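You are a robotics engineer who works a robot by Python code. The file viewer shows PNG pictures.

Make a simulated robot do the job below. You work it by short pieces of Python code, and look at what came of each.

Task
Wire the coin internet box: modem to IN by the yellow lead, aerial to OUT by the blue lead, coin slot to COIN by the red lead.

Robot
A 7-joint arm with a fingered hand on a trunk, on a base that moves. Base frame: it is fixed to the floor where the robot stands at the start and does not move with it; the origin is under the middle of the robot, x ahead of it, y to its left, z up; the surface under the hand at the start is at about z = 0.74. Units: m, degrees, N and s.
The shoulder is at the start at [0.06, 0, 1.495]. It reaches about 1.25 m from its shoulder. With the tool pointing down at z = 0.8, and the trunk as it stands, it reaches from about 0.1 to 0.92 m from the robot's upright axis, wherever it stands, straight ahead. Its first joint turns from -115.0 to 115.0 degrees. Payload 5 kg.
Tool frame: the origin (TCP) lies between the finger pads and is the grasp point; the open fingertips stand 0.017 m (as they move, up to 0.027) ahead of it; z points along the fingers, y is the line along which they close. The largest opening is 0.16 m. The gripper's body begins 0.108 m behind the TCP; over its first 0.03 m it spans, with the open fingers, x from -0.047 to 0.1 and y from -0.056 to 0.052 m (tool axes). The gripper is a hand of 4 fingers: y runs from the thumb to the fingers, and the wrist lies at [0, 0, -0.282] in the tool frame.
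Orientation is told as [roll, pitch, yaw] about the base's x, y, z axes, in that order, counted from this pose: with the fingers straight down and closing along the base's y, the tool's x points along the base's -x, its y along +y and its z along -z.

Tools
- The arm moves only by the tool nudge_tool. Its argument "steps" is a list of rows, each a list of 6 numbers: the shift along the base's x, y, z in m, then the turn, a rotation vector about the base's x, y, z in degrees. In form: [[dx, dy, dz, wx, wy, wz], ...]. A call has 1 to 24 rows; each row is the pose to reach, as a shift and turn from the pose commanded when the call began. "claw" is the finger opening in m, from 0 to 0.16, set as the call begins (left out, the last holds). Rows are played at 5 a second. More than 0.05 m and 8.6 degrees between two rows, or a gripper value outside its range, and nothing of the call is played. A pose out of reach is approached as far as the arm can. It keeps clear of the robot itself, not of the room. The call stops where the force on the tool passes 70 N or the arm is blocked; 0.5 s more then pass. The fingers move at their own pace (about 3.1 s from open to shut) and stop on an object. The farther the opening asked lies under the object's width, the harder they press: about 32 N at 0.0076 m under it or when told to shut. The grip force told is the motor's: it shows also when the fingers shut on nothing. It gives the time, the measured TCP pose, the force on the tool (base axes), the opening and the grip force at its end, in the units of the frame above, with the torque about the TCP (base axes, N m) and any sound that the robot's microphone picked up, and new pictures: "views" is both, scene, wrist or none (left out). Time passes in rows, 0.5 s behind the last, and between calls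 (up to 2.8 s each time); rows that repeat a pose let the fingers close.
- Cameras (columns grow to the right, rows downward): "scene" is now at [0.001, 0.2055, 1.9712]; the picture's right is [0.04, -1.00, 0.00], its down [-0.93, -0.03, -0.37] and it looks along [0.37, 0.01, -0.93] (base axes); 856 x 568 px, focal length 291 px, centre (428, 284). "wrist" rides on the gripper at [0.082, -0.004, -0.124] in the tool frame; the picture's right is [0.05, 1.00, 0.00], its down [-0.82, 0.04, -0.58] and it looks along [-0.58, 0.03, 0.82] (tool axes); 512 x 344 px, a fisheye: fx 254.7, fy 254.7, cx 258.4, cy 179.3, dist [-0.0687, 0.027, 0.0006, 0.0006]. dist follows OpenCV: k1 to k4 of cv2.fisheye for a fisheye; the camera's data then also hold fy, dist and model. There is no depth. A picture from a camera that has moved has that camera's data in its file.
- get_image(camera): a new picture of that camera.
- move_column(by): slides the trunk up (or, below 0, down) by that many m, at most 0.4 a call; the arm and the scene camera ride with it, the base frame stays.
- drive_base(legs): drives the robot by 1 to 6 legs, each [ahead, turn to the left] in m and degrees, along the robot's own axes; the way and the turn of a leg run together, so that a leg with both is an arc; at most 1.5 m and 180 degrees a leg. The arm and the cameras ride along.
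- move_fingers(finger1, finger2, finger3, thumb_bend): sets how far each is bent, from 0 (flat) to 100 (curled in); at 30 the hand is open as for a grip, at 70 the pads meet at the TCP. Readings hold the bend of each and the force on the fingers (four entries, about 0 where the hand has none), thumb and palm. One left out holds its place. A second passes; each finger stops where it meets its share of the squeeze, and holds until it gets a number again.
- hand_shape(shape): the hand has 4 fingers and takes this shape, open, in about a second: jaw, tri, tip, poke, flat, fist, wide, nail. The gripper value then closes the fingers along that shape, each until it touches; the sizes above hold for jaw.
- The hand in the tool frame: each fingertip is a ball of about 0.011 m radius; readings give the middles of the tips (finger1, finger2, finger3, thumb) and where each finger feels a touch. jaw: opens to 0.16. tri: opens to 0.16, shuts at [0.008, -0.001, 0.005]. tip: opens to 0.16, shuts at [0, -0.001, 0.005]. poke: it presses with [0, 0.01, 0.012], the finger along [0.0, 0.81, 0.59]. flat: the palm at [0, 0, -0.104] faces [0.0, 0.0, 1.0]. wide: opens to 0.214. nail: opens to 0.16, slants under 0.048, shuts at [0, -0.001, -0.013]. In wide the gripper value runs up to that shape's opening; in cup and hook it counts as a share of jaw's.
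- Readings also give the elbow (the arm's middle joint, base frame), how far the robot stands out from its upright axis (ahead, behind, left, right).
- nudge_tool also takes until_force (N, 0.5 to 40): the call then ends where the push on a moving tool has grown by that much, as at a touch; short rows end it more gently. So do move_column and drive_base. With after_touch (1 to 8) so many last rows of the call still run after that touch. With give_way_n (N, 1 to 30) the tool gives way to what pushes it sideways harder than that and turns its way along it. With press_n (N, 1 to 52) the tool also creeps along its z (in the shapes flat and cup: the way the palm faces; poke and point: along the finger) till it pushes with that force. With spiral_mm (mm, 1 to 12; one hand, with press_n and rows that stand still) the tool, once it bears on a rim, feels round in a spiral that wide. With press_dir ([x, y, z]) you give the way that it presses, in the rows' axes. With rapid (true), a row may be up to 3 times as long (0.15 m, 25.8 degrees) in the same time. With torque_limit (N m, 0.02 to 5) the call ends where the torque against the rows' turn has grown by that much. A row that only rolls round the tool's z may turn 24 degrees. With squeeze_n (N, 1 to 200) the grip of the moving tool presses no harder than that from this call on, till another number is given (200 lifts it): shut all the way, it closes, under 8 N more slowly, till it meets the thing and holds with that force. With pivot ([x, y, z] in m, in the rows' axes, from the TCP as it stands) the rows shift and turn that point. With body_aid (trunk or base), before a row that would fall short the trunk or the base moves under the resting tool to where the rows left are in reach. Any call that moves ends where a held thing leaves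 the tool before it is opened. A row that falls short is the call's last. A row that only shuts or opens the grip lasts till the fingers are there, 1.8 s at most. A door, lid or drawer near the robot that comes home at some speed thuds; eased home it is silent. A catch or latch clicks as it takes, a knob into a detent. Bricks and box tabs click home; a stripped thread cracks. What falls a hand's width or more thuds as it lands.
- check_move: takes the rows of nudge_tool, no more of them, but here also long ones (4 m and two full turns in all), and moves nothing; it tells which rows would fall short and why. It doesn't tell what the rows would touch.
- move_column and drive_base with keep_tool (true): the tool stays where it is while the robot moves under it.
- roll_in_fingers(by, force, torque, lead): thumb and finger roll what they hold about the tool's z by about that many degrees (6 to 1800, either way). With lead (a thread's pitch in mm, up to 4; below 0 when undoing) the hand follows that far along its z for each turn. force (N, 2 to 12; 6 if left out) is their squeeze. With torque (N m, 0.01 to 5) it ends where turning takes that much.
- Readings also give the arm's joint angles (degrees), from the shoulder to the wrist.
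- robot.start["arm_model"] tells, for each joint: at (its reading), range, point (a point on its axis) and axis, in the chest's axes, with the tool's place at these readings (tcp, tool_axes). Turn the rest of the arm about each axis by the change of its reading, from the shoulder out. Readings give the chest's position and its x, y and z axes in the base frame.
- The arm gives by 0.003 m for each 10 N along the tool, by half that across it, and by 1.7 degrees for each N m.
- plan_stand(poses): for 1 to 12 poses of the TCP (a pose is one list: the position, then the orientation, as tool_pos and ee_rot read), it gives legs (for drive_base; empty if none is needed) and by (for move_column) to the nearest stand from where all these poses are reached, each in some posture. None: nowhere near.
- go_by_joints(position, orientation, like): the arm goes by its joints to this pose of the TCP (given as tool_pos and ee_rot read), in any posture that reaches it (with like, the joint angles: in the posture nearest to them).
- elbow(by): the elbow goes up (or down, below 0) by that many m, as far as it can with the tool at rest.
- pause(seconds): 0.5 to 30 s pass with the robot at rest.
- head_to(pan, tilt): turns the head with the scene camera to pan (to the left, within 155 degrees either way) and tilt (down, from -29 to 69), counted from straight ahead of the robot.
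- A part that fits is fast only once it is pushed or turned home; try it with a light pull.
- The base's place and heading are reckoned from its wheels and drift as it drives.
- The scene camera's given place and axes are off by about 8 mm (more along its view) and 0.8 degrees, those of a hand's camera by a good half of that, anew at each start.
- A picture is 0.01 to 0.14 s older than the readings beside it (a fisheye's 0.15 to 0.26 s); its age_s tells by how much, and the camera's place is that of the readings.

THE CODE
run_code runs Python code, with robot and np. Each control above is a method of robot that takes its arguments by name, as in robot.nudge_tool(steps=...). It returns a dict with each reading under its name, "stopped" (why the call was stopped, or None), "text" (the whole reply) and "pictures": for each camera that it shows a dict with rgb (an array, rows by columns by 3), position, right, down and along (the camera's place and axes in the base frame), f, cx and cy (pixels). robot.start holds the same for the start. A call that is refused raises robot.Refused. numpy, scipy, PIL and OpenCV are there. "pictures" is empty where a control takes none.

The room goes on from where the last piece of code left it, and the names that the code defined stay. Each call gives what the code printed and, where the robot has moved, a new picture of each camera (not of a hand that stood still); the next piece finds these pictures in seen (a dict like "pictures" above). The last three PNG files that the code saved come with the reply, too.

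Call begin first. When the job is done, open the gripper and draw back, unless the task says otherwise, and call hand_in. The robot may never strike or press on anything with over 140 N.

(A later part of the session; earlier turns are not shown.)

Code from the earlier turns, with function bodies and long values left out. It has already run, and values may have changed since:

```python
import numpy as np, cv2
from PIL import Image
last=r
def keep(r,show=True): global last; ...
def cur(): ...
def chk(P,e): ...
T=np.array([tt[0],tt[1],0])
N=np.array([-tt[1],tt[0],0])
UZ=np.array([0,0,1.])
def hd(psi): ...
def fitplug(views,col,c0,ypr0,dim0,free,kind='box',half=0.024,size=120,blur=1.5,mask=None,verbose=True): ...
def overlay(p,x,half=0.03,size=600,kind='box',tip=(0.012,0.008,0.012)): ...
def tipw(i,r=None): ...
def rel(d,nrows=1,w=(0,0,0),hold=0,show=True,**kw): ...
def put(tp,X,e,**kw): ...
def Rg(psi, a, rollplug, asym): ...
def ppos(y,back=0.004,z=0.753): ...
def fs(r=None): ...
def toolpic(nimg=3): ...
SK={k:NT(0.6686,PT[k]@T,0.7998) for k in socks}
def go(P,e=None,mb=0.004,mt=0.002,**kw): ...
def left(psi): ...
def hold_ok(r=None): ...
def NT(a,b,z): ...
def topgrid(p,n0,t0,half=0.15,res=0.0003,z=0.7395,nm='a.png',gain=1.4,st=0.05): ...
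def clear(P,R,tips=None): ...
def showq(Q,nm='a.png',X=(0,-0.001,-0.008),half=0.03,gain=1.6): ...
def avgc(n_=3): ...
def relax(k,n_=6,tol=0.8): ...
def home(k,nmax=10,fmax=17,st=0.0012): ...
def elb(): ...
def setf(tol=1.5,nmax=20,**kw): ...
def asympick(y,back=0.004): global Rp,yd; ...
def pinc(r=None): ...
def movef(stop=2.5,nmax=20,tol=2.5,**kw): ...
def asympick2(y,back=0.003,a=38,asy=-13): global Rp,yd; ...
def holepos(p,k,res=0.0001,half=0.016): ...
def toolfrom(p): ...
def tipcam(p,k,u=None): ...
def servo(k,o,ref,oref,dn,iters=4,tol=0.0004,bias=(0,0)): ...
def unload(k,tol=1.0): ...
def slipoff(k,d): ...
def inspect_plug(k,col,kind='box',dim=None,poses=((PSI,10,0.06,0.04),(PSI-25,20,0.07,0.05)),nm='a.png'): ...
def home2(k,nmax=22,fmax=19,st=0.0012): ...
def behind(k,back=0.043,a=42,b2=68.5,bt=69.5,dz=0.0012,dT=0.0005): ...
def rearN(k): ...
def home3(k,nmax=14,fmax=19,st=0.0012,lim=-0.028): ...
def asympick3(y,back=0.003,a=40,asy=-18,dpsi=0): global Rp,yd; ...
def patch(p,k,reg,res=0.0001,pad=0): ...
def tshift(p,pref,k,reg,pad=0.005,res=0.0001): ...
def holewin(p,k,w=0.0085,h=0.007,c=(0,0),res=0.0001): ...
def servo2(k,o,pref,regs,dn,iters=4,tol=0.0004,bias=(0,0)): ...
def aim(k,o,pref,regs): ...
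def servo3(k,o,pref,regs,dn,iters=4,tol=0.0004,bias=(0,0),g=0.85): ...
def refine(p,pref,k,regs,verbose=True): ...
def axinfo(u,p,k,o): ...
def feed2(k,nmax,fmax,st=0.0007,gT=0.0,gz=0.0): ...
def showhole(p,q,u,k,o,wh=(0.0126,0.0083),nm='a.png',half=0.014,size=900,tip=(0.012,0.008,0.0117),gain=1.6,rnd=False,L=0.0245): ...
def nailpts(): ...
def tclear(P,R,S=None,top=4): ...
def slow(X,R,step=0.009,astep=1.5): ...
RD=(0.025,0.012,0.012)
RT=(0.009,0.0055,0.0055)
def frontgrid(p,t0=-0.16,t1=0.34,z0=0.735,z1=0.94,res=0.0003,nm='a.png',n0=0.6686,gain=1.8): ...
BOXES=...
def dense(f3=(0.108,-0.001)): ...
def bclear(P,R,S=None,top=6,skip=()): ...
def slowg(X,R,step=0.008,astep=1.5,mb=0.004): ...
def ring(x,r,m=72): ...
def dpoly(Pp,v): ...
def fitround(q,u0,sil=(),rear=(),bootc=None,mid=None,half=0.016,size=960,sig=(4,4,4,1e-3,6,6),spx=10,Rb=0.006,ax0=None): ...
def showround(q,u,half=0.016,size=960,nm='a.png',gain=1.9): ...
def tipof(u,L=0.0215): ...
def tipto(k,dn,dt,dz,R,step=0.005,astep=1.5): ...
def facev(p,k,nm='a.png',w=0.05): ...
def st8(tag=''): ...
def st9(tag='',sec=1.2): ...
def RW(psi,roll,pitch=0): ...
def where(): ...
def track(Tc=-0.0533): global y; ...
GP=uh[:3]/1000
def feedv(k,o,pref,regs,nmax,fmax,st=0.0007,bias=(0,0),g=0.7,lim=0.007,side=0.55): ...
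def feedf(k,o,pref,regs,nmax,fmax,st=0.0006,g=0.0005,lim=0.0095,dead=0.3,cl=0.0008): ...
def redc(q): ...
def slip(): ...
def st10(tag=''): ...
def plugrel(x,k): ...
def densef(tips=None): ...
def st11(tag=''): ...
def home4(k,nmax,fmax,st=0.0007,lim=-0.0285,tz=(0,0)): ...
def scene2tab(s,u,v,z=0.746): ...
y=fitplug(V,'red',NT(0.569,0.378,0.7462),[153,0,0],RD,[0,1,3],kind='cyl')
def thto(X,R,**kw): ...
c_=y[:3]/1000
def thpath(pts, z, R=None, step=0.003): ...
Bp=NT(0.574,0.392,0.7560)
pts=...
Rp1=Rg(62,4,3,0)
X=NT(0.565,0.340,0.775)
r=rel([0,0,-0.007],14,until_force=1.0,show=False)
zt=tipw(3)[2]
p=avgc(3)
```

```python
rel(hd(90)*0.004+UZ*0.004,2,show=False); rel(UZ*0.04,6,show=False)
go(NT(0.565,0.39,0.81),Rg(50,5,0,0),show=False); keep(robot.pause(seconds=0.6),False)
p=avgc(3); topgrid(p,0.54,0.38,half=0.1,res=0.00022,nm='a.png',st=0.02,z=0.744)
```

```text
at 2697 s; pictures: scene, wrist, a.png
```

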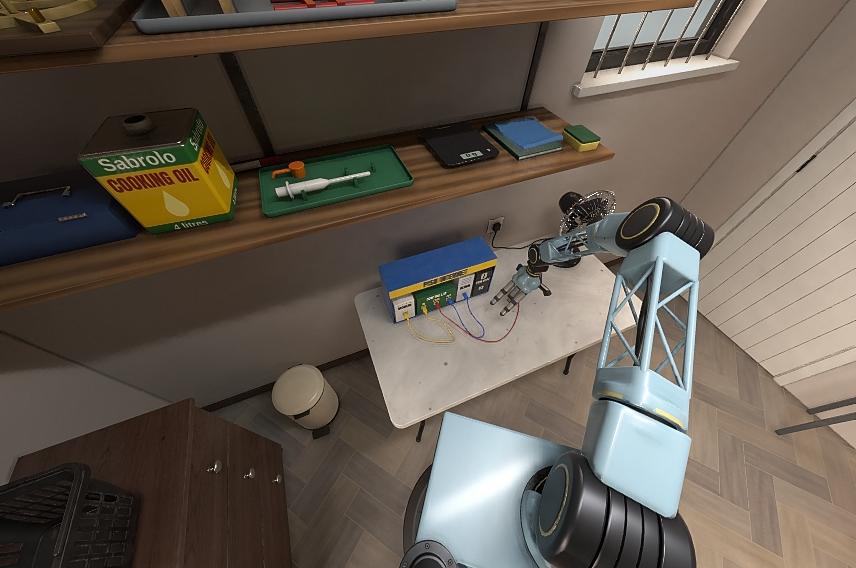

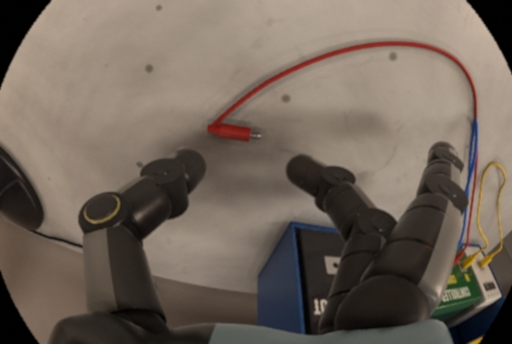

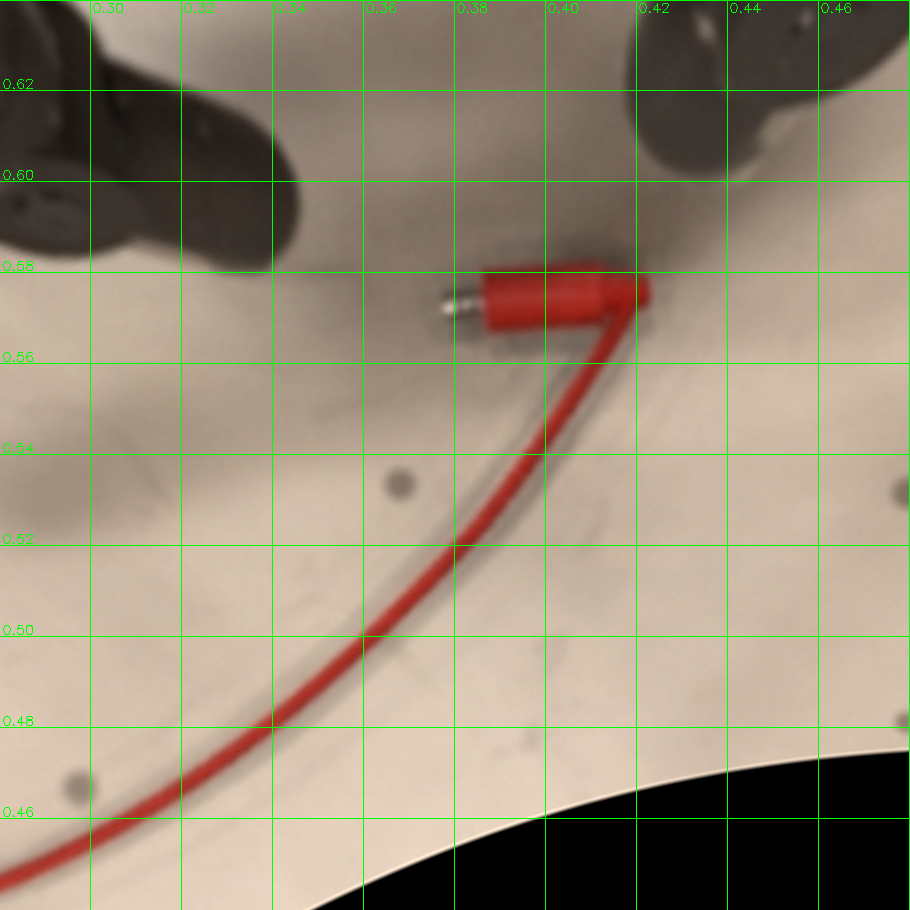

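```python
sp=seen['scene']
im=sp['rgb'][280:360,410:550]; Image.fromarray(cv2.resize(im,None,fx=8,fy=8,interpolation=cv2.INTER_CUBIC)).save('s.png')
for q in [(446,312),(455,323),(465,333),(478,340),(492,342),(505,336),(513,326),(518,314)]:
    X=scene2tab(sp,q[0],q[1],0.742); print(q,round(X@N,3),round(X@T,3))
topgrid(p,0.5,0.25,half=0.22,res=0.0005,nm='a.png',st=0.05,z=0.742)
chk(NT(0.575,0.395,0.76),Rg(-49,0,0,0))
for Tt in (-0.05,0.0,0.05,0.1):
    Re=Rg(135,42,-16,-14); Pp=NT(0.29,Tt,0.746)-Re@GP
    print(Tt); chk(Pp,Re)
```

```text
(446, 312) 0.656 0.092
(455, 323) 0.59 0.104
(465, 333) 0.53 0.122
(478, 340) 0.48 0.157
(492, 342) 0.449 0.206
(505, 336) 0.452 0.271
(513, 326) 0.48 0.328
(518, 314) 0.524 0.382
every row is in reach
fingertips at the last pose, as now bent (base frame): [[0.77, 0.142, 0.775], [0.723, 0.061, 0.754], [0.81, 0.098, 0.774], [0.669, 0.013, 0.756]]
-0.05
every row is in reach
fingertips at the last pose, as now bent (base frame): [[0.124, 0.116, 0.68], [0.167, 0.19, 0.725], [0.084, 0.14, 0.718], [0.22, 0.225, 0.758]]
0.0
every row is in reach
fingertips at the last pose, as now bent (base frame): [[0.154, 0.077, 0.68], [0.197, 0.15, 0.725], [0.114, 0.1, 0.718], [0.25, 0.185, 0.758]]
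0.05
would fall short: row 6, 7 (row 6: the arm would meet the robot's body; short by 0.029 m and 6.0 degrees; another posture of the arm reaches the last pose; with body_aid the robot looks for a place from which the rows are in reach)
fingertips at the last pose, as now bent (base frame): [[0.185, 0.037, 0.68], [0.228, 0.111, 0.725], [0.145, 0.06, 0.718], [0.281, 0.146, 0.758]]
0.1
would fall short: row 6, 7 (row 6: joint 7 at its end (1 is at the shoulder); short by 0.044 m and 10.0 degrees; another posture of the arm reaches the last pose; with body_aid the robot looks for a place from which the rows are in reach)
fingertips at the last pose, as now bent (base frame): [[0.216, -0.002, 0.68], [0.258, 0.071, 0.725], [0.175, 0.021, 0.718], [0.312, 0.106, 0.758]]
at 2697 s; pictures: scene, wrist, s.png, a.png
```

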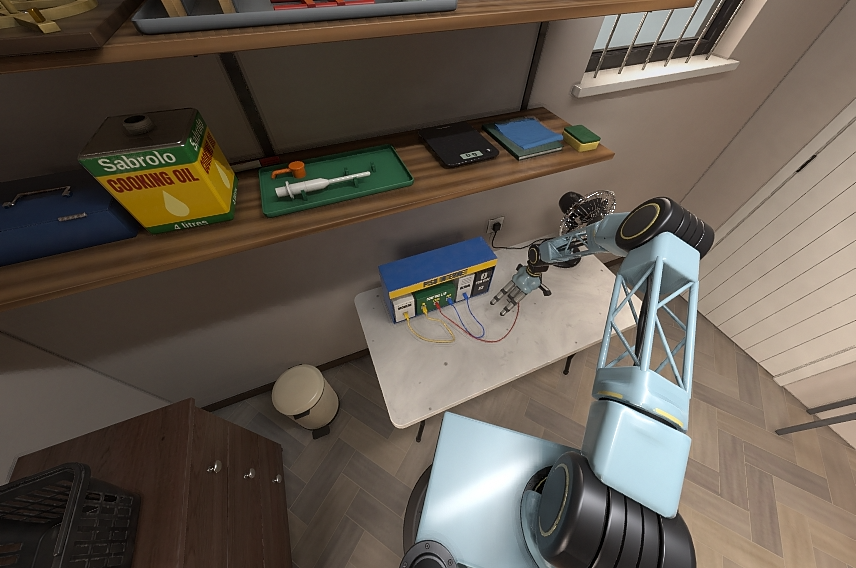

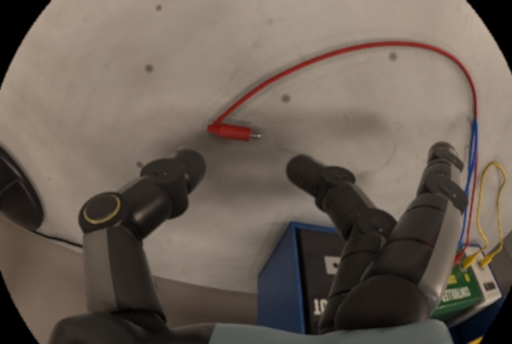

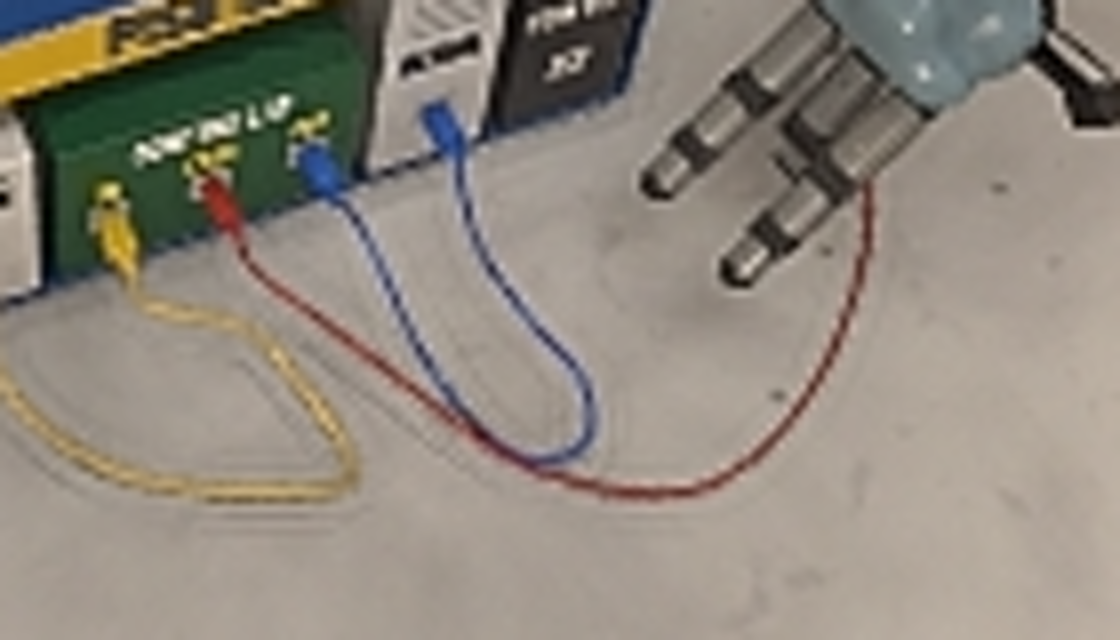

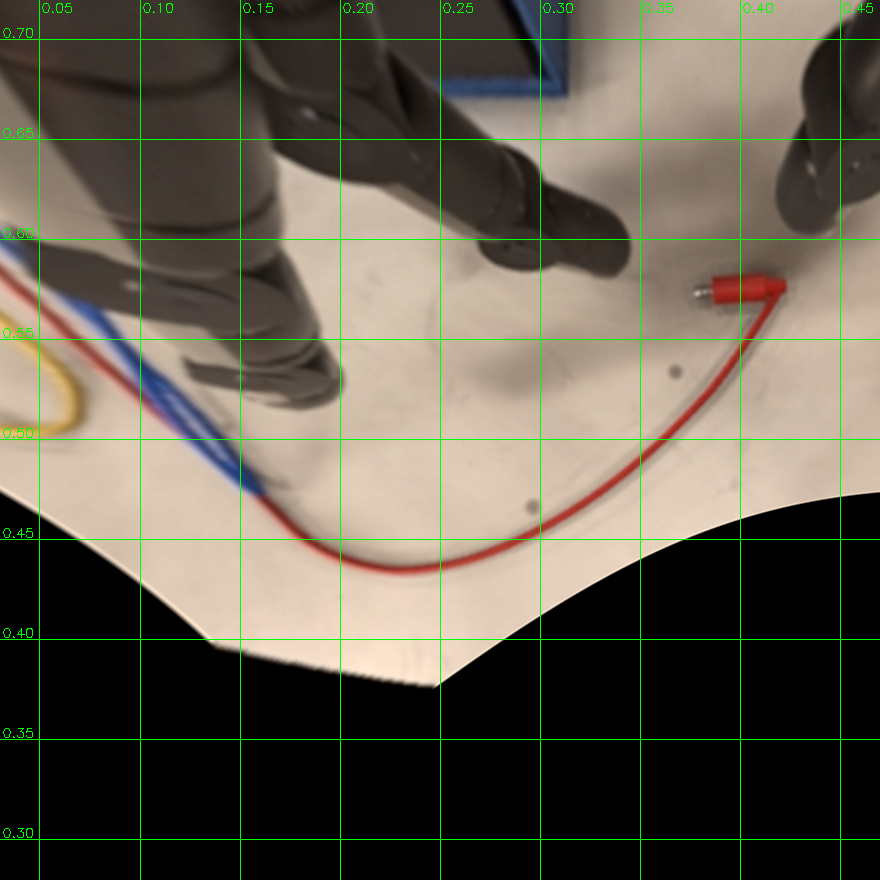

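```python
go(NT(0.50,0.44,0.84),Rg(40,0,0,0),show=False)
go(NT(0.50,0.44,0.84),Rg(-49,0,0,0),show=False); elb()
V=[]
for X_,R_ in ((NT(0.575,0.425,0.805),Rg(-49,0,0,0)),(NT(0.572,0.405,0.792),Rg(-49,0,0,0))):
    print(bclear(X_,R_,densef(),top=3))
    go(X_,R_,show=False); keep(robot.pause(seconds=0.6),False); V.append(avgc(2))
y=fitplug(V,'red',NT(0.5745,0.399,0.7462),[131,0,0],RD,[0,1,3],kind='cyl')
print(y[:3]@N,y[:3]@T)
Image.fromarray(np.hstack([overlay(p,y,size=600,kind='cyl',tip=RT) for p in V])).save('a.png'); elb()
```

```text
elbow N,T,z 0.291 0.275 1.499 joints [5.0, 67.2, 2.5, 82.5, -4.0, 30.6, -41.1]
[(47.4, 'table', 'f2'), (59.4, 'wr', 'f1'), (67.4, 'band', 'cam')]
[(34.4, 'table', 'f2'), (39.4, 'wr', 'f1'), (50.4, 'slot', 'f1')]
fit c [698.6354  33.8089 746.2   ] ypr [130.4238   0.       0.    ] dim [25. 12. 12.] rms 0.24576281883046616
573.8151172694978 399.96334071871775
elbow N,T,z 0.33 0.245 1.435 joints [-0.7, 74.5, 2.3, 72.4, -3.5, 33.1, -36.8]
at 2704 s; pictures: scene, wrist, a.png
```

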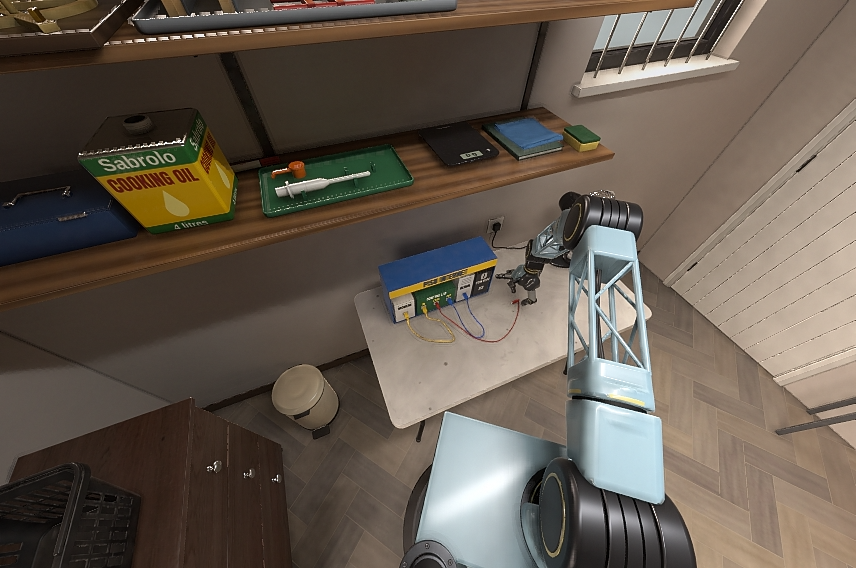

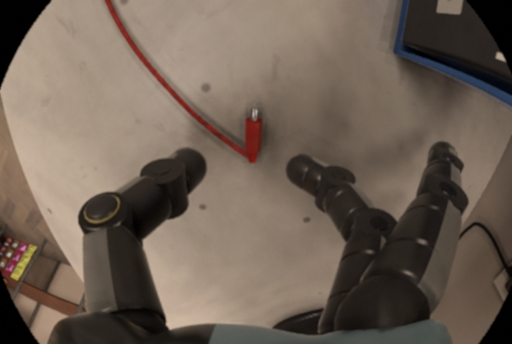

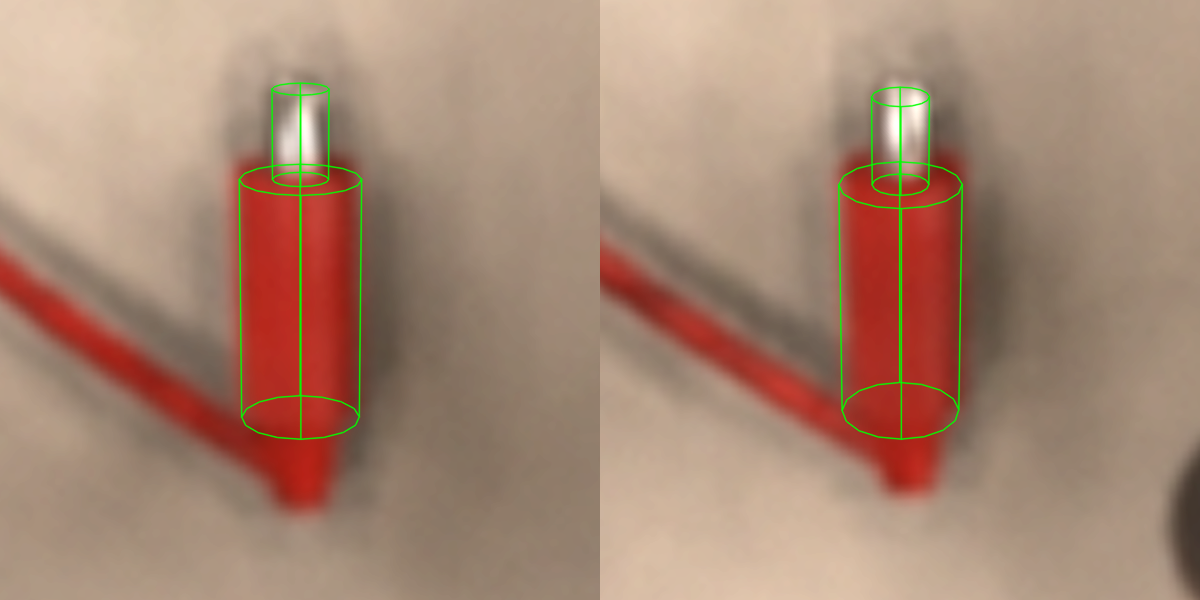

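```python
y[:3]+=hd(y[3])*1.0
rel([0,0,0.01],2,squeeze_n=13,show=False)
setf(finger1=100,finger3=100,finger2=76,thumb_bend=57)
print(last['fingertips'])
setf(thumb_bend=60); print(last['fingertips'])
Rk=Rg(y[3]-180,0,-5,-14); cp=ppos(y,-0.003,0.7462)
f2=np.array(last['fingertips'][1]); th=np.array(last['fingertips'][3])
X2=cp+left(y[3]-180)*0.0170; X2[2]=0.7525
Pk=X2-Rk@f2; Xt=Pk+Rk@th
print('thumb lateral',(Xt-cp)@left(y[3]-180),'z',Xt[2]); print(bclear(Pk,Rk,densef(),top=6))
```

```text
setf 11 calls
 bend [100.0, 76.0, 100.0, 57.0] ff [0.1, 0.1, 0.1, 0.0, 0.0, 0.1] f2 [-0.0001 -0.0022 -0.0027] th [ 0.0001 -0.0272 -0.0056] dist 0.0252 ang 6.6 touch None gf 0.1 F [0.0, 0.5, 0.4]
[[0.0301, -0.0248, -0.0524], [-0.0001, -0.0022, -0.0027], [-0.0297, -0.025, -0.0523], [0.0001, -0.0272, -0.0056]]
setf 1 calls
 bend [100.0, 76.0, 100.0, 60.0] ff [0.1, 0.1, 0.0, 0.0, 0.0, 0.0] f2 [ 0.0002 -0.0019 -0.0025] th [-0.0003 -0.0222 -0.006 ] dist 0.0206 ang 9.8 touch None gf 0.0 F [-1.5, -0.1, -0.1]
[[0.0301, -0.0248, -0.0524], [0.0002, -0.0019, -0.0025], [-0.0297, -0.025, -0.0523], [-0.0003, -0.0222, -0.006]]
thumb lateral -0.0010545385440660657 z 0.7624183485500778
[(1.0, 'table', 'f2'), (5.5, 'wr', 'cam'), (14.0, 'slot', 'cam'), (17.1, 'band', 'wrist'), (44.6, 'floor', 'pip1'), (67.0, 'aer', 'cam')]
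at 2720 s; pictures: scene, wrist
```

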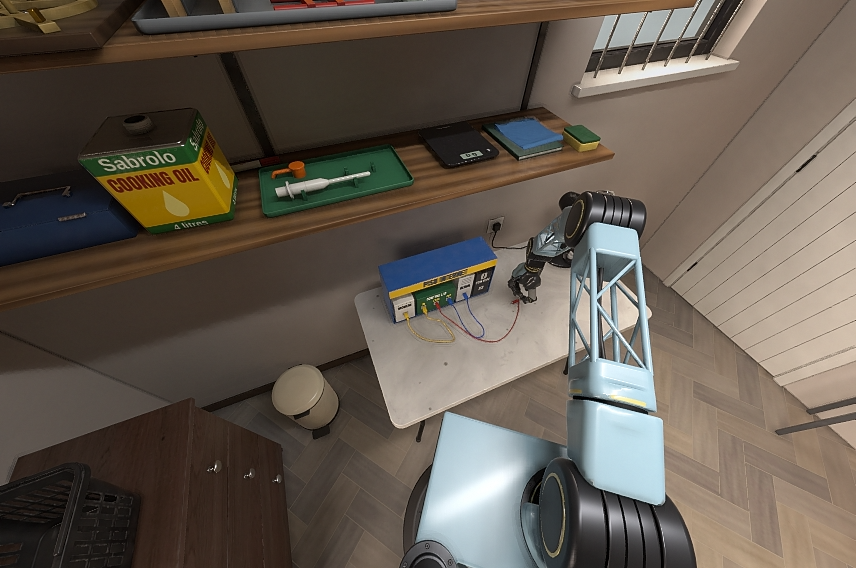

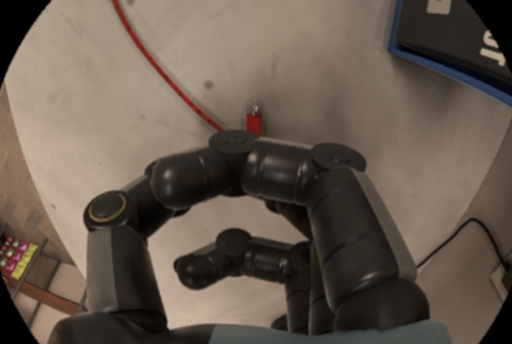

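```python
print(last['text'])
for nm,v in list(globals().items()):
    try:
        a=np.array(v,dtype=float)
        if a.shape==(4,3): print(nm,a.tolist())
    except Exception: pass
setf(thumb_bend=45)
setf(thumb_bend=55)
setf(thumb_bend=57)
setf(finger2=70)
setf(finger2=76)
```

```text
t: 2719.6
tool_pos: [0.6999, 0.0291, 0.8011]
ee_rot: [0.1, 0.2, -49.0]
contact_force: [-1.5, -0.1, -0.1]
mean force: [-0.21, 0.02, -0.16]
moment: [0.0, -0.01, -0.01]
grip_width: 0.0405
gripper_force: 0.0
shape: fingers
bend: [100.0, 76.0, 100.0, 60.0]
finger forces: [0.1, 0.1, 0.0, 0.0, 0.0, 0.0]
fingertips: [[0.0301, -0.0248, -0.0524], [0.0002, -0.0019, -0.0025], [-0.0297, -0.025, -0.0523], [-0.0003, -0.0222, -0.006]]
joint angles: [-0.7, 73.4, 2.4, 73.3, -3.5, 33.3, -36.8]
elbow: [0.408, 0.0086, 1.4453]
trunk travel left (down, up): [-0.699, 0.291]
robot x, y, heading: [-0.1352, 0.0019, -0.2]
stands out: [0.909, 0.31, 0.35, 0.35]
chest position: [-0.141, 0.0002, 1.3438]
chest axes: [[1.0, -0.0014, -0.0001], [0.0014, 1.0, -0.0001], [0.0001, 0.0001, 1.0]]
head pan, tilt: [15.1, 52.0]
tips [[0.0302, 0.1238, -0.014], [0.0003, 0.014, 0.0069], [-0.0308, 0.1221, -0.0122], [0.0003, -0.0156, 0.0038]]
t2 [[0.03, 0.091, 0.006], [0.0003, 0.014, 0.0069], [-0.03, 0.091, 0.006], [0.0003, -0.0156, 0.0038]]
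setf 20 calls
 bend [100.0, 76.0, 100.0, 43.0] ff [0.0, 0.1, 0.1, 0.1, 0.0, 0.0] f2 [-0.0002 -0.0027 -0.0029] th [-0.0002 -0.0489 -0.0015] dist 0.0462 ang -1.7 touch None gf 0.0 F [-0.1, 0.0, -0.5]
setf 1 calls
 bend [100.0, 76.0, 100.0, 56.0] ff [0.0, 0.0, 0.0, 0.0, 0.0, 0.1] f2 [-0.0002 -0.0027 -0.0029] th [ 0.0001 -0.0319 -0.0042] dist 0.0292 ang 2.5 touch None gf 0.0 F [-0.8, -0.6, -0.4]
setf 1 calls
 bend [100.0, 76.0, 100.0, 57.0] ff [0.1, 0.0, 0.0, 0.0, 0.0, 0.1] f2 [-0.0002 -0.0027 -0.0029] th [-0.0004 -0.029  -0.0041] dist 0.0263 ang 2.6 touch None gf 0.0 F [0.4, -0.3, 0.3]
setf 1 calls
 bend [100.0, 71.0, 100.0, 57.0] ff [0.1, 0.0, 0.0, 0.0, 0.0, 0.1] f2 [-0.0003  0.0078  0.0058] th [-0.0004 -0.029  -0.0041] dist 0.0381 ang 15.1 touch None gf 0.0 F [0.2, 0.0, 0.9]
setf 1 calls
 bend [100.0, 75.0, 100.0, 57.0] ff [0.0, 0.0, 0.0, 0.0, 0.0, 0.0] f2 [ 0.0001 -0.0008 -0.0012] th [-0.0004 -0.029  -0.0041] dist 0.0284 ang 5.9 touch None gf 0.0 F [-0.4, 0.4, 0.0]
at 2743 s; pictures: scene, wrist
```

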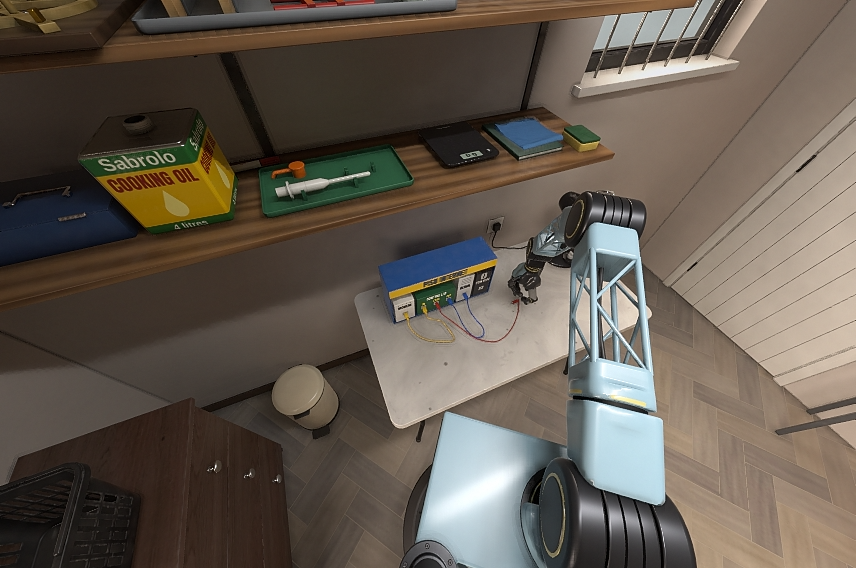

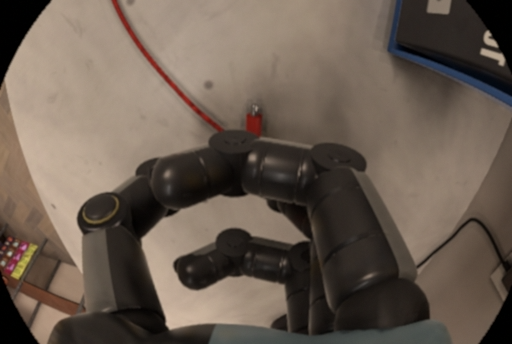

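```python
go(NT(0.52,0.42,0.83),Rg(-49,0,0,0),show=False)
keep(robot.hand_shape(shape='tip'),False); fs()
keep(robot.pause(seconds=2),False); fs()
rel([0,0,0],1,hold=14,claw=0.045,show=False); fs()
setf(finger1=100,finger3=100)
setf(finger2=76)
setf(thumb_bend=55,nmax=2)
setf(thumb_bend=50,nmax=2)
```

```text
bend [4.0, 43.0, 3.0, 44.0] ff [0.0, 0.1, 0.1, 0.0, 0.0, 0.0] f2 [-0.0003  0.0638  0.0059] th [ 0.0003 -0.0648  0.0048] dist 0.1286 ang 0.5 touch None gf 0.2 F [-0.3, 0.6, -0.3]
 bend [1.0, 30.0, 1.0, 30.0] ff [0.0, 0.0, 0.0, 0.0, 0.0, 0.0] f2 [0.0001 0.0916 0.0052] th [ 0.0004 -0.0921  0.0047] dist 0.1837 ang 0.2 touch None gf 0.1 F [0.4, 0.1, 0.1]
 bend [5.0, 59.0, 1.0, 58.0] ff [0.1, 0.1, 0.1, 0.1, 0.1, 0.0] f2 [0.0002 0.0331 0.0065] th [ 0.0001 -0.0365  0.0038] dist 0.0697 ang 2.2 touch None gf 0.1 F [0.5, -0.7, -0.3]
setf 11 calls
 bend [100.0, 59.0, 100.0, 38.0] ff [0.1, 0.0, 0.0, 0.1, 0.0, 0.0] f2 [0.0002 0.0331 0.0065] th [ 0.     -0.0349  0.0046] dist 0.068 ang 1.6 touch None gf 0.2 F [0.4, -0.6, 0.0]
setf 2 calls
 bend [100.0, 76.0, 100.0, 38.0] ff [0.0, 0.0, 0.0, 0.0, 0.0, 0.0] f2 [ 0.0001 -0.0008 -0.0019] th [ 0.     -0.0349  0.0046] dist 0.0347 ang -10.8 touch None gf 0.0 F [0.2, 0.8, 1.2]
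setf 2 calls
 bend [100.0, 76.0, 100.0, 43.0] ff [0.0, 0.0, 0.0, 0.1, 0.1, 0.1] f2 [ 0.     -0.0016 -0.0031] th [-0.0004 -0.0355 -0.0018] dist 0.0339 ang -2.2 touch None gf 0.0 F [0.7, 0.7, -0.1]
setf 2 calls
 bend [100.0, 76.0, 100.0, 47.0] ff [0.1, 0.1, 0.0, 0.0, 0.0, 0.0] f2 [ 0.     -0.0016 -0.0031] th [ 0.0003 -0.0383 -0.0042] dist 0.0367 ang 1.7 touch None gf 0.0 F [-1.1, 0.4, -0.4]
at 2773 s; pictures: scene, wrist
```

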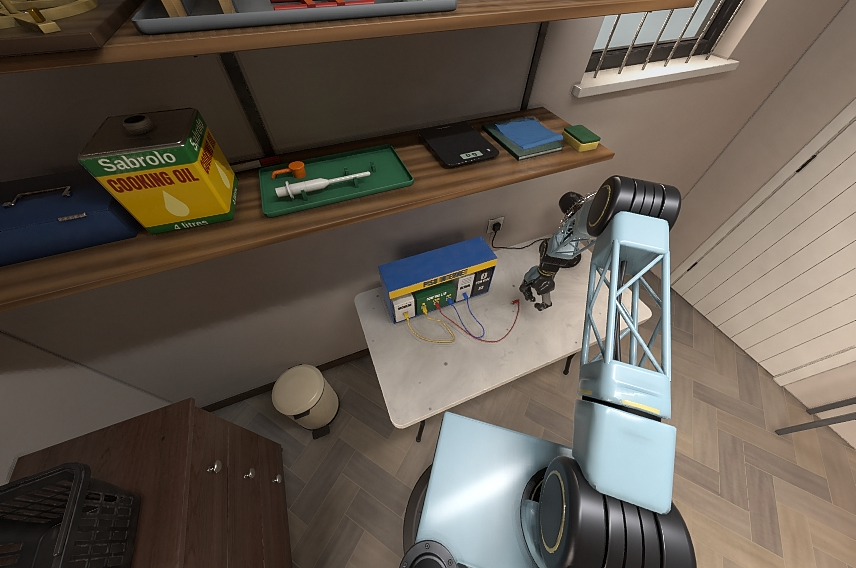

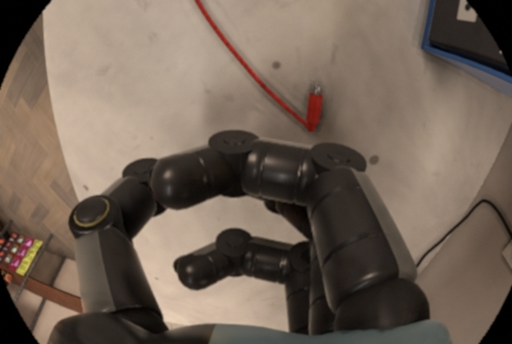

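```python
keep(robot.hand_shape(shape='tip'),False)
keep(robot.pause(seconds=3),False); fs()
rel([0,0,0],1,hold=14,claw=0.045,show=False); fs()
setf(finger2=76,thumb_bend=55,nmax=4)
setf(finger3=100)
setf(thumb_bend=55,nmax=2)
setf(finger1=100)
```

```text
bend [1.0, 30.0, 2.0, 30.0] ff [0.1, 0.0, 0.0, 0.1, 0.0, 0.0] f2 [-0.0003  0.0903  0.0058] th [ 0.0003 -0.0927  0.0042] dist 0.183 ang 0.5 touch None gf 0.2 F [-0.2, 0.4, 0.0]
 bend [1.0, 59.0, 1.0, 58.0] ff [0.0, 0.0, 0.0, 0.0, 0.1, 0.0] f2 [-0.0009  0.0324  0.0072] th [ 0.     -0.0363  0.0048] dist 0.0687 ang 2.0 touch None gf 0.1 F [0.3, 0.5, 0.4]
setf 2 calls
 bend [1.0, 76.0, 1.0, 55.0] ff [0.1, 0.0, 0.0, 0.1, 0.1, 0.0] f2 [ 0.     -0.0019 -0.0024] th [ 0.     -0.0422  0.0043] dist 0.0409 ang -9.4 touch None gf 0.1 F [-0.1, 0.1, -0.5]
setf 12 calls
 bend [1.0, 76.0, 100.0, 55.0] ff [0.1, 0.0, 0.0, 0.0, 0.1, 0.1] f2 [-0.0004 -0.0022 -0.0031] th [ 0.     -0.0422  0.0043] dist 0.0407 ang -10.5 touch None gf 0.1 F [-0.6, 0.4, -0.8]
setf 1 calls
 bend [1.0, 76.0, 100.0, 55.0] ff [0.0, 0.0, 0.1, 0.0, 0.1, 0.0] f2 [-0.0004 -0.0022 -0.0031] th [ 0.     -0.0422  0.0043] dist 0.0407 ang -10.5 touch None gf 0.0 F [0.0, -0.1, -0.4]
setf 10 calls
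 bend [100.0, 76.0, 100.0, 56.0] ff [0.0, 0.1, 0.1, 0.0, 0.1, 0.0] f2 [-0.0004 -0.0022 -0.0031] th [ 0.0004 -0.0293 -0.0052] dist 0.0272 ang 4.4 touch None gf 0.0 F [-0.1, -0.1, -0.1]
at 2813 s; pictures: scene, wrist
```

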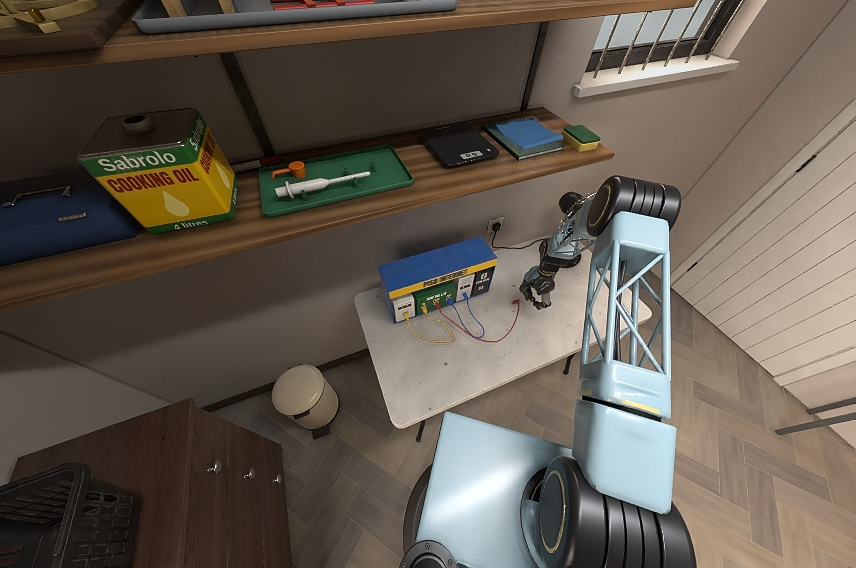

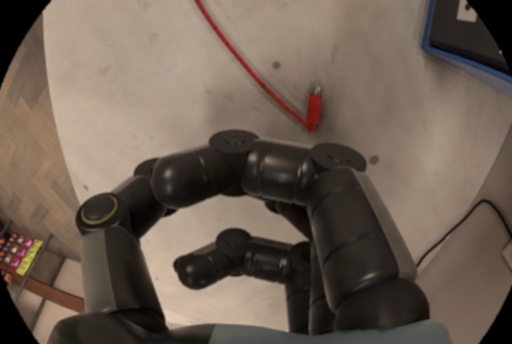

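```python
keep(robot.hand_shape(shape='nail'),False)
keep(robot.pause(seconds=3),False); fs()
rel([0,0,0],1,hold=18,claw=0.024,squeeze_n=5,show=False); fs(); print(last['grip_width'],last['fingertips'])
Rk=Rg(y[3]-180,0,0,0); cp=ppos(y,-0.002,0.7462)
f2=np.array(last['fingertips'][1]); th=np.array(last['fingertips'][3]); mid=(f2+th)/2; print(mid)
X=cp.copy(); X[2]=0.785
print(bclear(X-Rk@mid-UZ*0.03,Rk,densef(),top=4))
put(mid,X,Rk,show=False); keep(robot.pause(seconds=0.6),False); where()
p=avgc(3); y2=fitplug([p],'red',y[:3]/1000,[y[3],0,0],RD,[0,1,3],kind='cyl'); print(y2[:3]@N,y2[:3]@T)
X[2]=0.766; put(mid,X,Rk,show=False,step=0.004); keep(robot.pause(seconds=0.6),False); where()
showq([toolpic(2)],X=(0,-0.001,0.01),half=0.04)
```

```text
bend [2.0, 30.0, 2.0, 30.0] ff [0.0, 0.0, 0.0, 0.0, 0.0, 0.0] f2 [-0.0008  0.0903  0.0058] th [ 0.     -0.0928  0.004 ] dist 0.1831 ang 0.6 touch None gf 0.1 F [-0.3, 0.2, -0.8]
 bend [1.0, 69.0, 1.0, 54.0] ff [0.0, 0.1, 0.0, 0.0, 0.0, 0.1] f2 [ 0.      0.0228 -0.0115] th [-0.0003 -0.0252 -0.0135] dist 0.048 ang 2.4 touch None gf 0.0 F [-0.1, 0.0, 0.1]
0.0241 [[0.0301, 0.1249, -0.0149], [0.0, 0.0228, -0.0115], [-0.0305, 0.125, -0.015], [-0.0003, -0.0252, -0.0135]]
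[-0.0001 -0.0012 -0.0125]
[(1.9, 'table', 'dip2'), (32.1, 'wr', 'f1'), (32.2, 'floor', 'f1'), (43.1, 'slot', 'f1')]
  f2,th N,T,z [(0.5979, 0.3971, 0.7847), (0.5499, 0.3997, 0.7867)]
fit c [698.2683  32.9902 746.2   ] ypr [130.3168   0.       0.    ] dim [25. 12. 12.] rms 0.23505470581760546
573.024337535415 400.387392695197
  f2,th N,T,z [(0.5976, 0.3965, 0.7646), (0.5497, 0.3991, 0.7666)]
at 2828 s; pictures: scene, wrist, a.png
```

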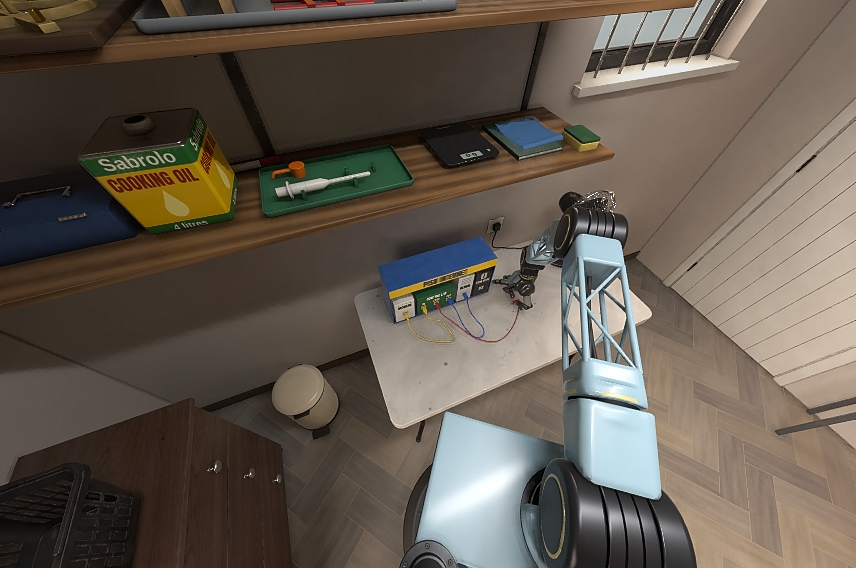

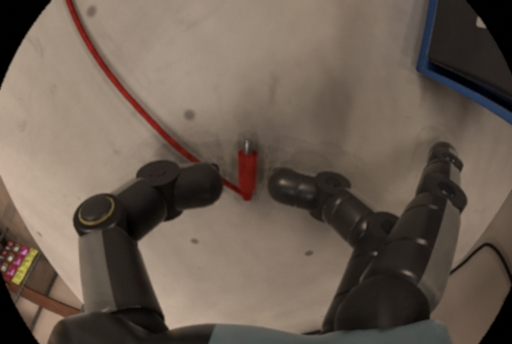

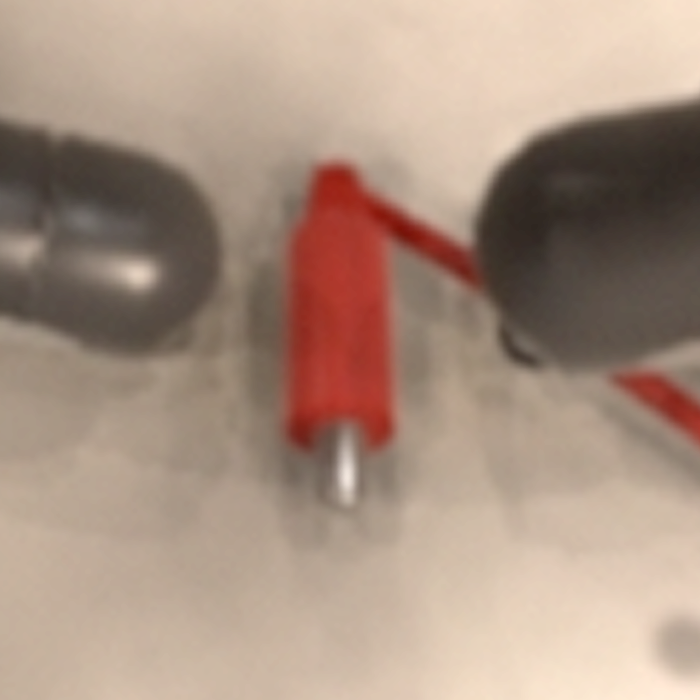

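```python
rel(hd(y[3])*0.003-N*0.0005-UZ*0.005,3,show=False)
r=rel([0,0,-0.012],16,until_force=1.5,show=False); print(r['stopped']); where(); fs()
r=rel([0,0,0],1,hold=5,press_n=3,show=False); print(r['stopped']); where(); fs()
q1=toolpic(2)
r=rel([0,0,0],1,hold=14,press_n=3,claw=0,squeeze_n=5,show=False); print(r['stopped']); where(); fs(); print(last['grip_width'])
showq([q1,toolpic(2)],X=(0,-0.001,-0.005),half=0.035)
```

```text
stopped in row 11: the force on the tool changed by as much as was asked; the commanded pose now lies on the row's line, as far along as the tool got
  f2,th N,T,z [(0.5966, 0.3922, 0.7525), (0.5486, 0.3948, 0.7545)]
 bend [1.0, 69.0, 1.0, 54.0] ff [0.0, 0.1, 0.0, 0.1, 0.1, 0.0] f2 [ 0.      0.0228 -0.0115] th [-0.0003 -0.0252 -0.0135] dist 0.048 ang 2.4 touch None gf 0.1 F [0.0, 0.1, 0.1]
None
  f2,th N,T,z [(0.5966, 0.3922, 0.7522), (0.5487, 0.3948, 0.7542)]
 bend [1.0, 69.0, 1.0, 55.0] ff [0.0, 0.0, 0.0, 0.1, 0.0, 0.1] f2 [ 0.      0.0228 -0.0115] th [-0.0003 -0.0252 -0.0135] dist 0.048 ang 2.4 touch None gf 0.0 F [-1.4, 0.2, 4.0]
None
  f2,th N,T,z [(0.5856, 0.3935, 0.7569), (0.5589, 0.3954, 0.7598)]
 bend [18.0, 74.0, 18.0, 59.0] ff [2.5, 4.2, 2.5, 0.0, 3.9, 0.1] f2 [ 0.0004  0.01   -0.0109] th [-0.0002 -0.0167 -0.0143] dist 0.0269 ang 7.3 touch [[0.0302, 0.1067, 0.0076], [-0.0015, 0.0032, -0.0059], [-0.0302, 0.1048, 0.0082], [0.0006, -0.0083, -0.007]] gf 5.1 F [1.7, 1.4, 4.6]
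0.0033
at 2837 s; pictures: scene, wrist, a.png
```

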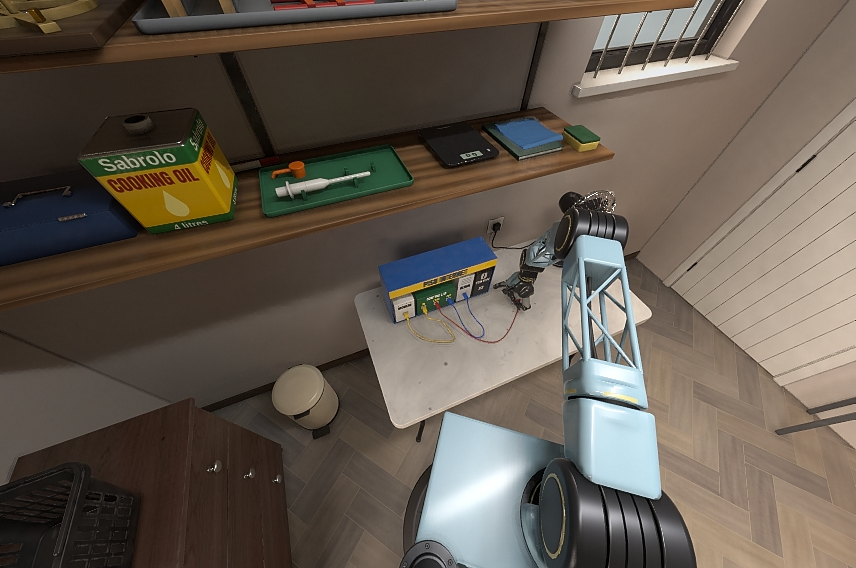

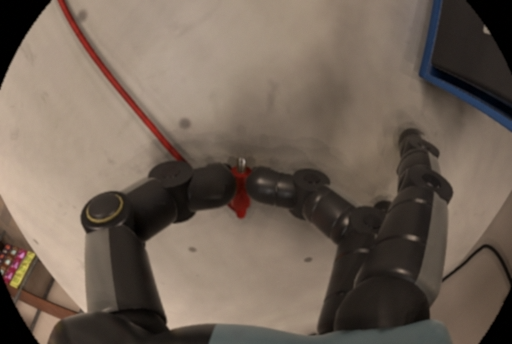

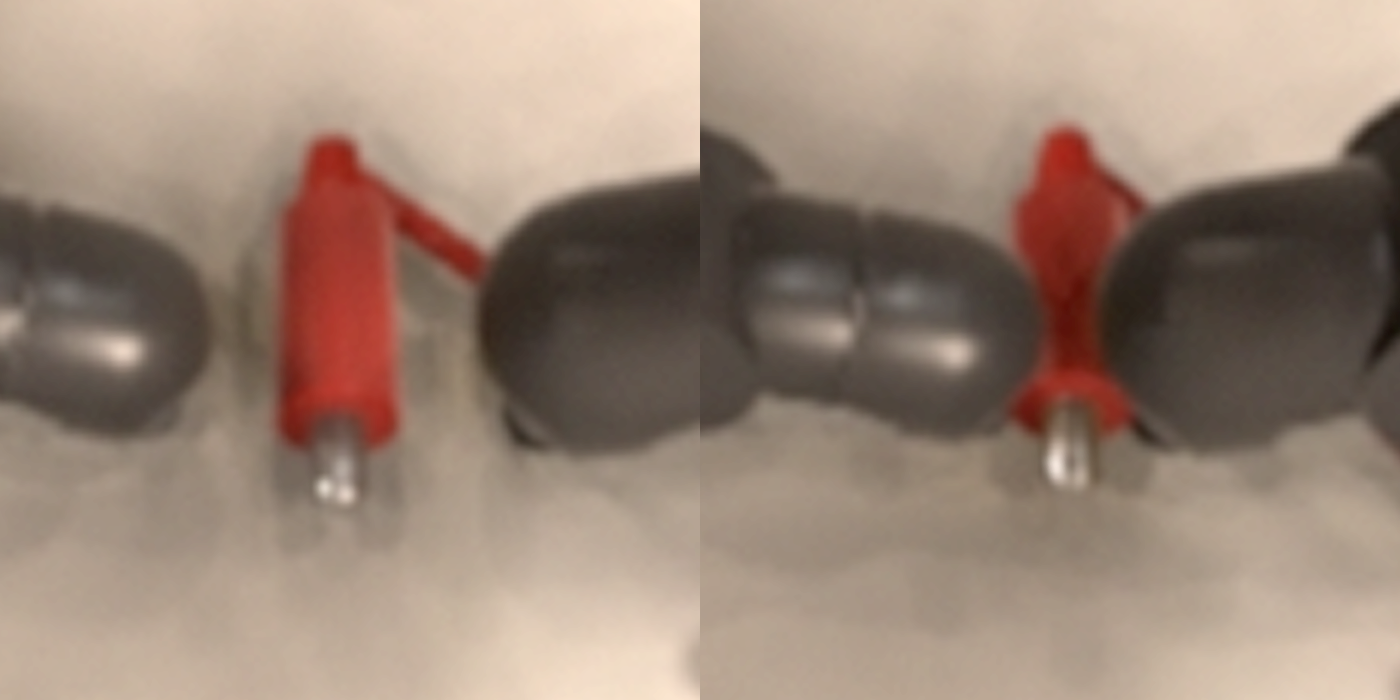

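```python
Q=[]
for i in range(4):
    r=rel([0,0,0.002],2,hold=4,show=False); fs(); where(); 
    if i in (1,3): Q.append(toolpic(2))
    if not hold_ok(): break
print(last['fingertips'])
showq(Q or [toolpic(2)],X=(0,-0.001,-0.005),half=0.035)
```

```text
bend [19.0, 74.0, 19.0, 59.0] ff [1.5, 4.2, 1.6, 0.0, 4.1, 0.0] f2 [ 0.0004  0.01   -0.0109] th [-0.0002 -0.0167 -0.0143] dist 0.0269 ang 7.3 touch [[0.0301, 0.1047, 0.0088], [-0.0013, 0.0025, -0.007], [-0.0304, 0.1038, 0.009], [0.001, -0.0082, -0.0055]] gf 5.5 F [1.6, 0.7, 2.9]
  f2,th N,T,z [(0.5856, 0.3936, 0.7599), (0.5589, 0.3954, 0.7631)]
 bend [19.0, 74.0, 20.0, 59.0] ff [1.1, 4.0, 1.2, 0.0, 4.0, 0.0] f2 [ 0.0004  0.01   -0.0109] th [-0.0002 -0.0167 -0.0143] dist 0.0269 ang 7.3 touch [[0.0302, 0.1032, 0.0097], [-0.0022, 0.0033, -0.0054], [-0.0306, 0.1031, 0.0106], [0.0009, -0.0077, -0.0055]] gf 5.1 F [1.1, -0.2, 2.2]
  f2,th N,T,z [(0.5832, 0.3932, 0.7611), (0.5565, 0.3951, 0.7643)]
 bend [20.0, 74.0, 21.0, 59.0] ff [0.5, 4.1, 0.6, 0.1, 4.0, 0.1] f2 [ 0.0004  0.01   -0.0109] th [-0.0002 -0.0167 -0.0143] dist 0.0269 ang 7.3 touch [[0.0302, 0.1028, 0.0111], [-0.0015, 0.0031, -0.0061], [-0.0303, 0.1024, 0.0108], [0.0008, -0.0081, -0.0061]] gf 5.5 F [0.6, -0.1, 1.8]
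  f2,th N,T,z [(0.5832, 0.3931, 0.7608), (0.5565, 0.395, 0.7642)]
 bend [21.0, 74.0, 22.0, 59.0] ff [0.1, 4.2, 0.0, 0.0, 4.0, 0.1] f2 [ 0.0004  0.01   -0.0109] th [-0.0002 -0.0167 -0.0143] dist 0.0269 ang 7.3 touch [None, [-0.0013, 0.0025, -0.0067], None, [0.0012, -0.0082, -0.0058]] gf 5.4 F [-0.2, 0.4, 0.1]
  f2,th N,T,z [(0.583, 0.3939, 0.7639), (0.5564, 0.3958, 0.7674)]
[[0.0301, 0.1021, 0.0007], [0.0004, 0.01, -0.0109], [-0.0299, 0.101, 0.0019], [-0.0002, -0.0167, -0.0143]]
at 2842 s; pictures: scene, wrist, a.png
```

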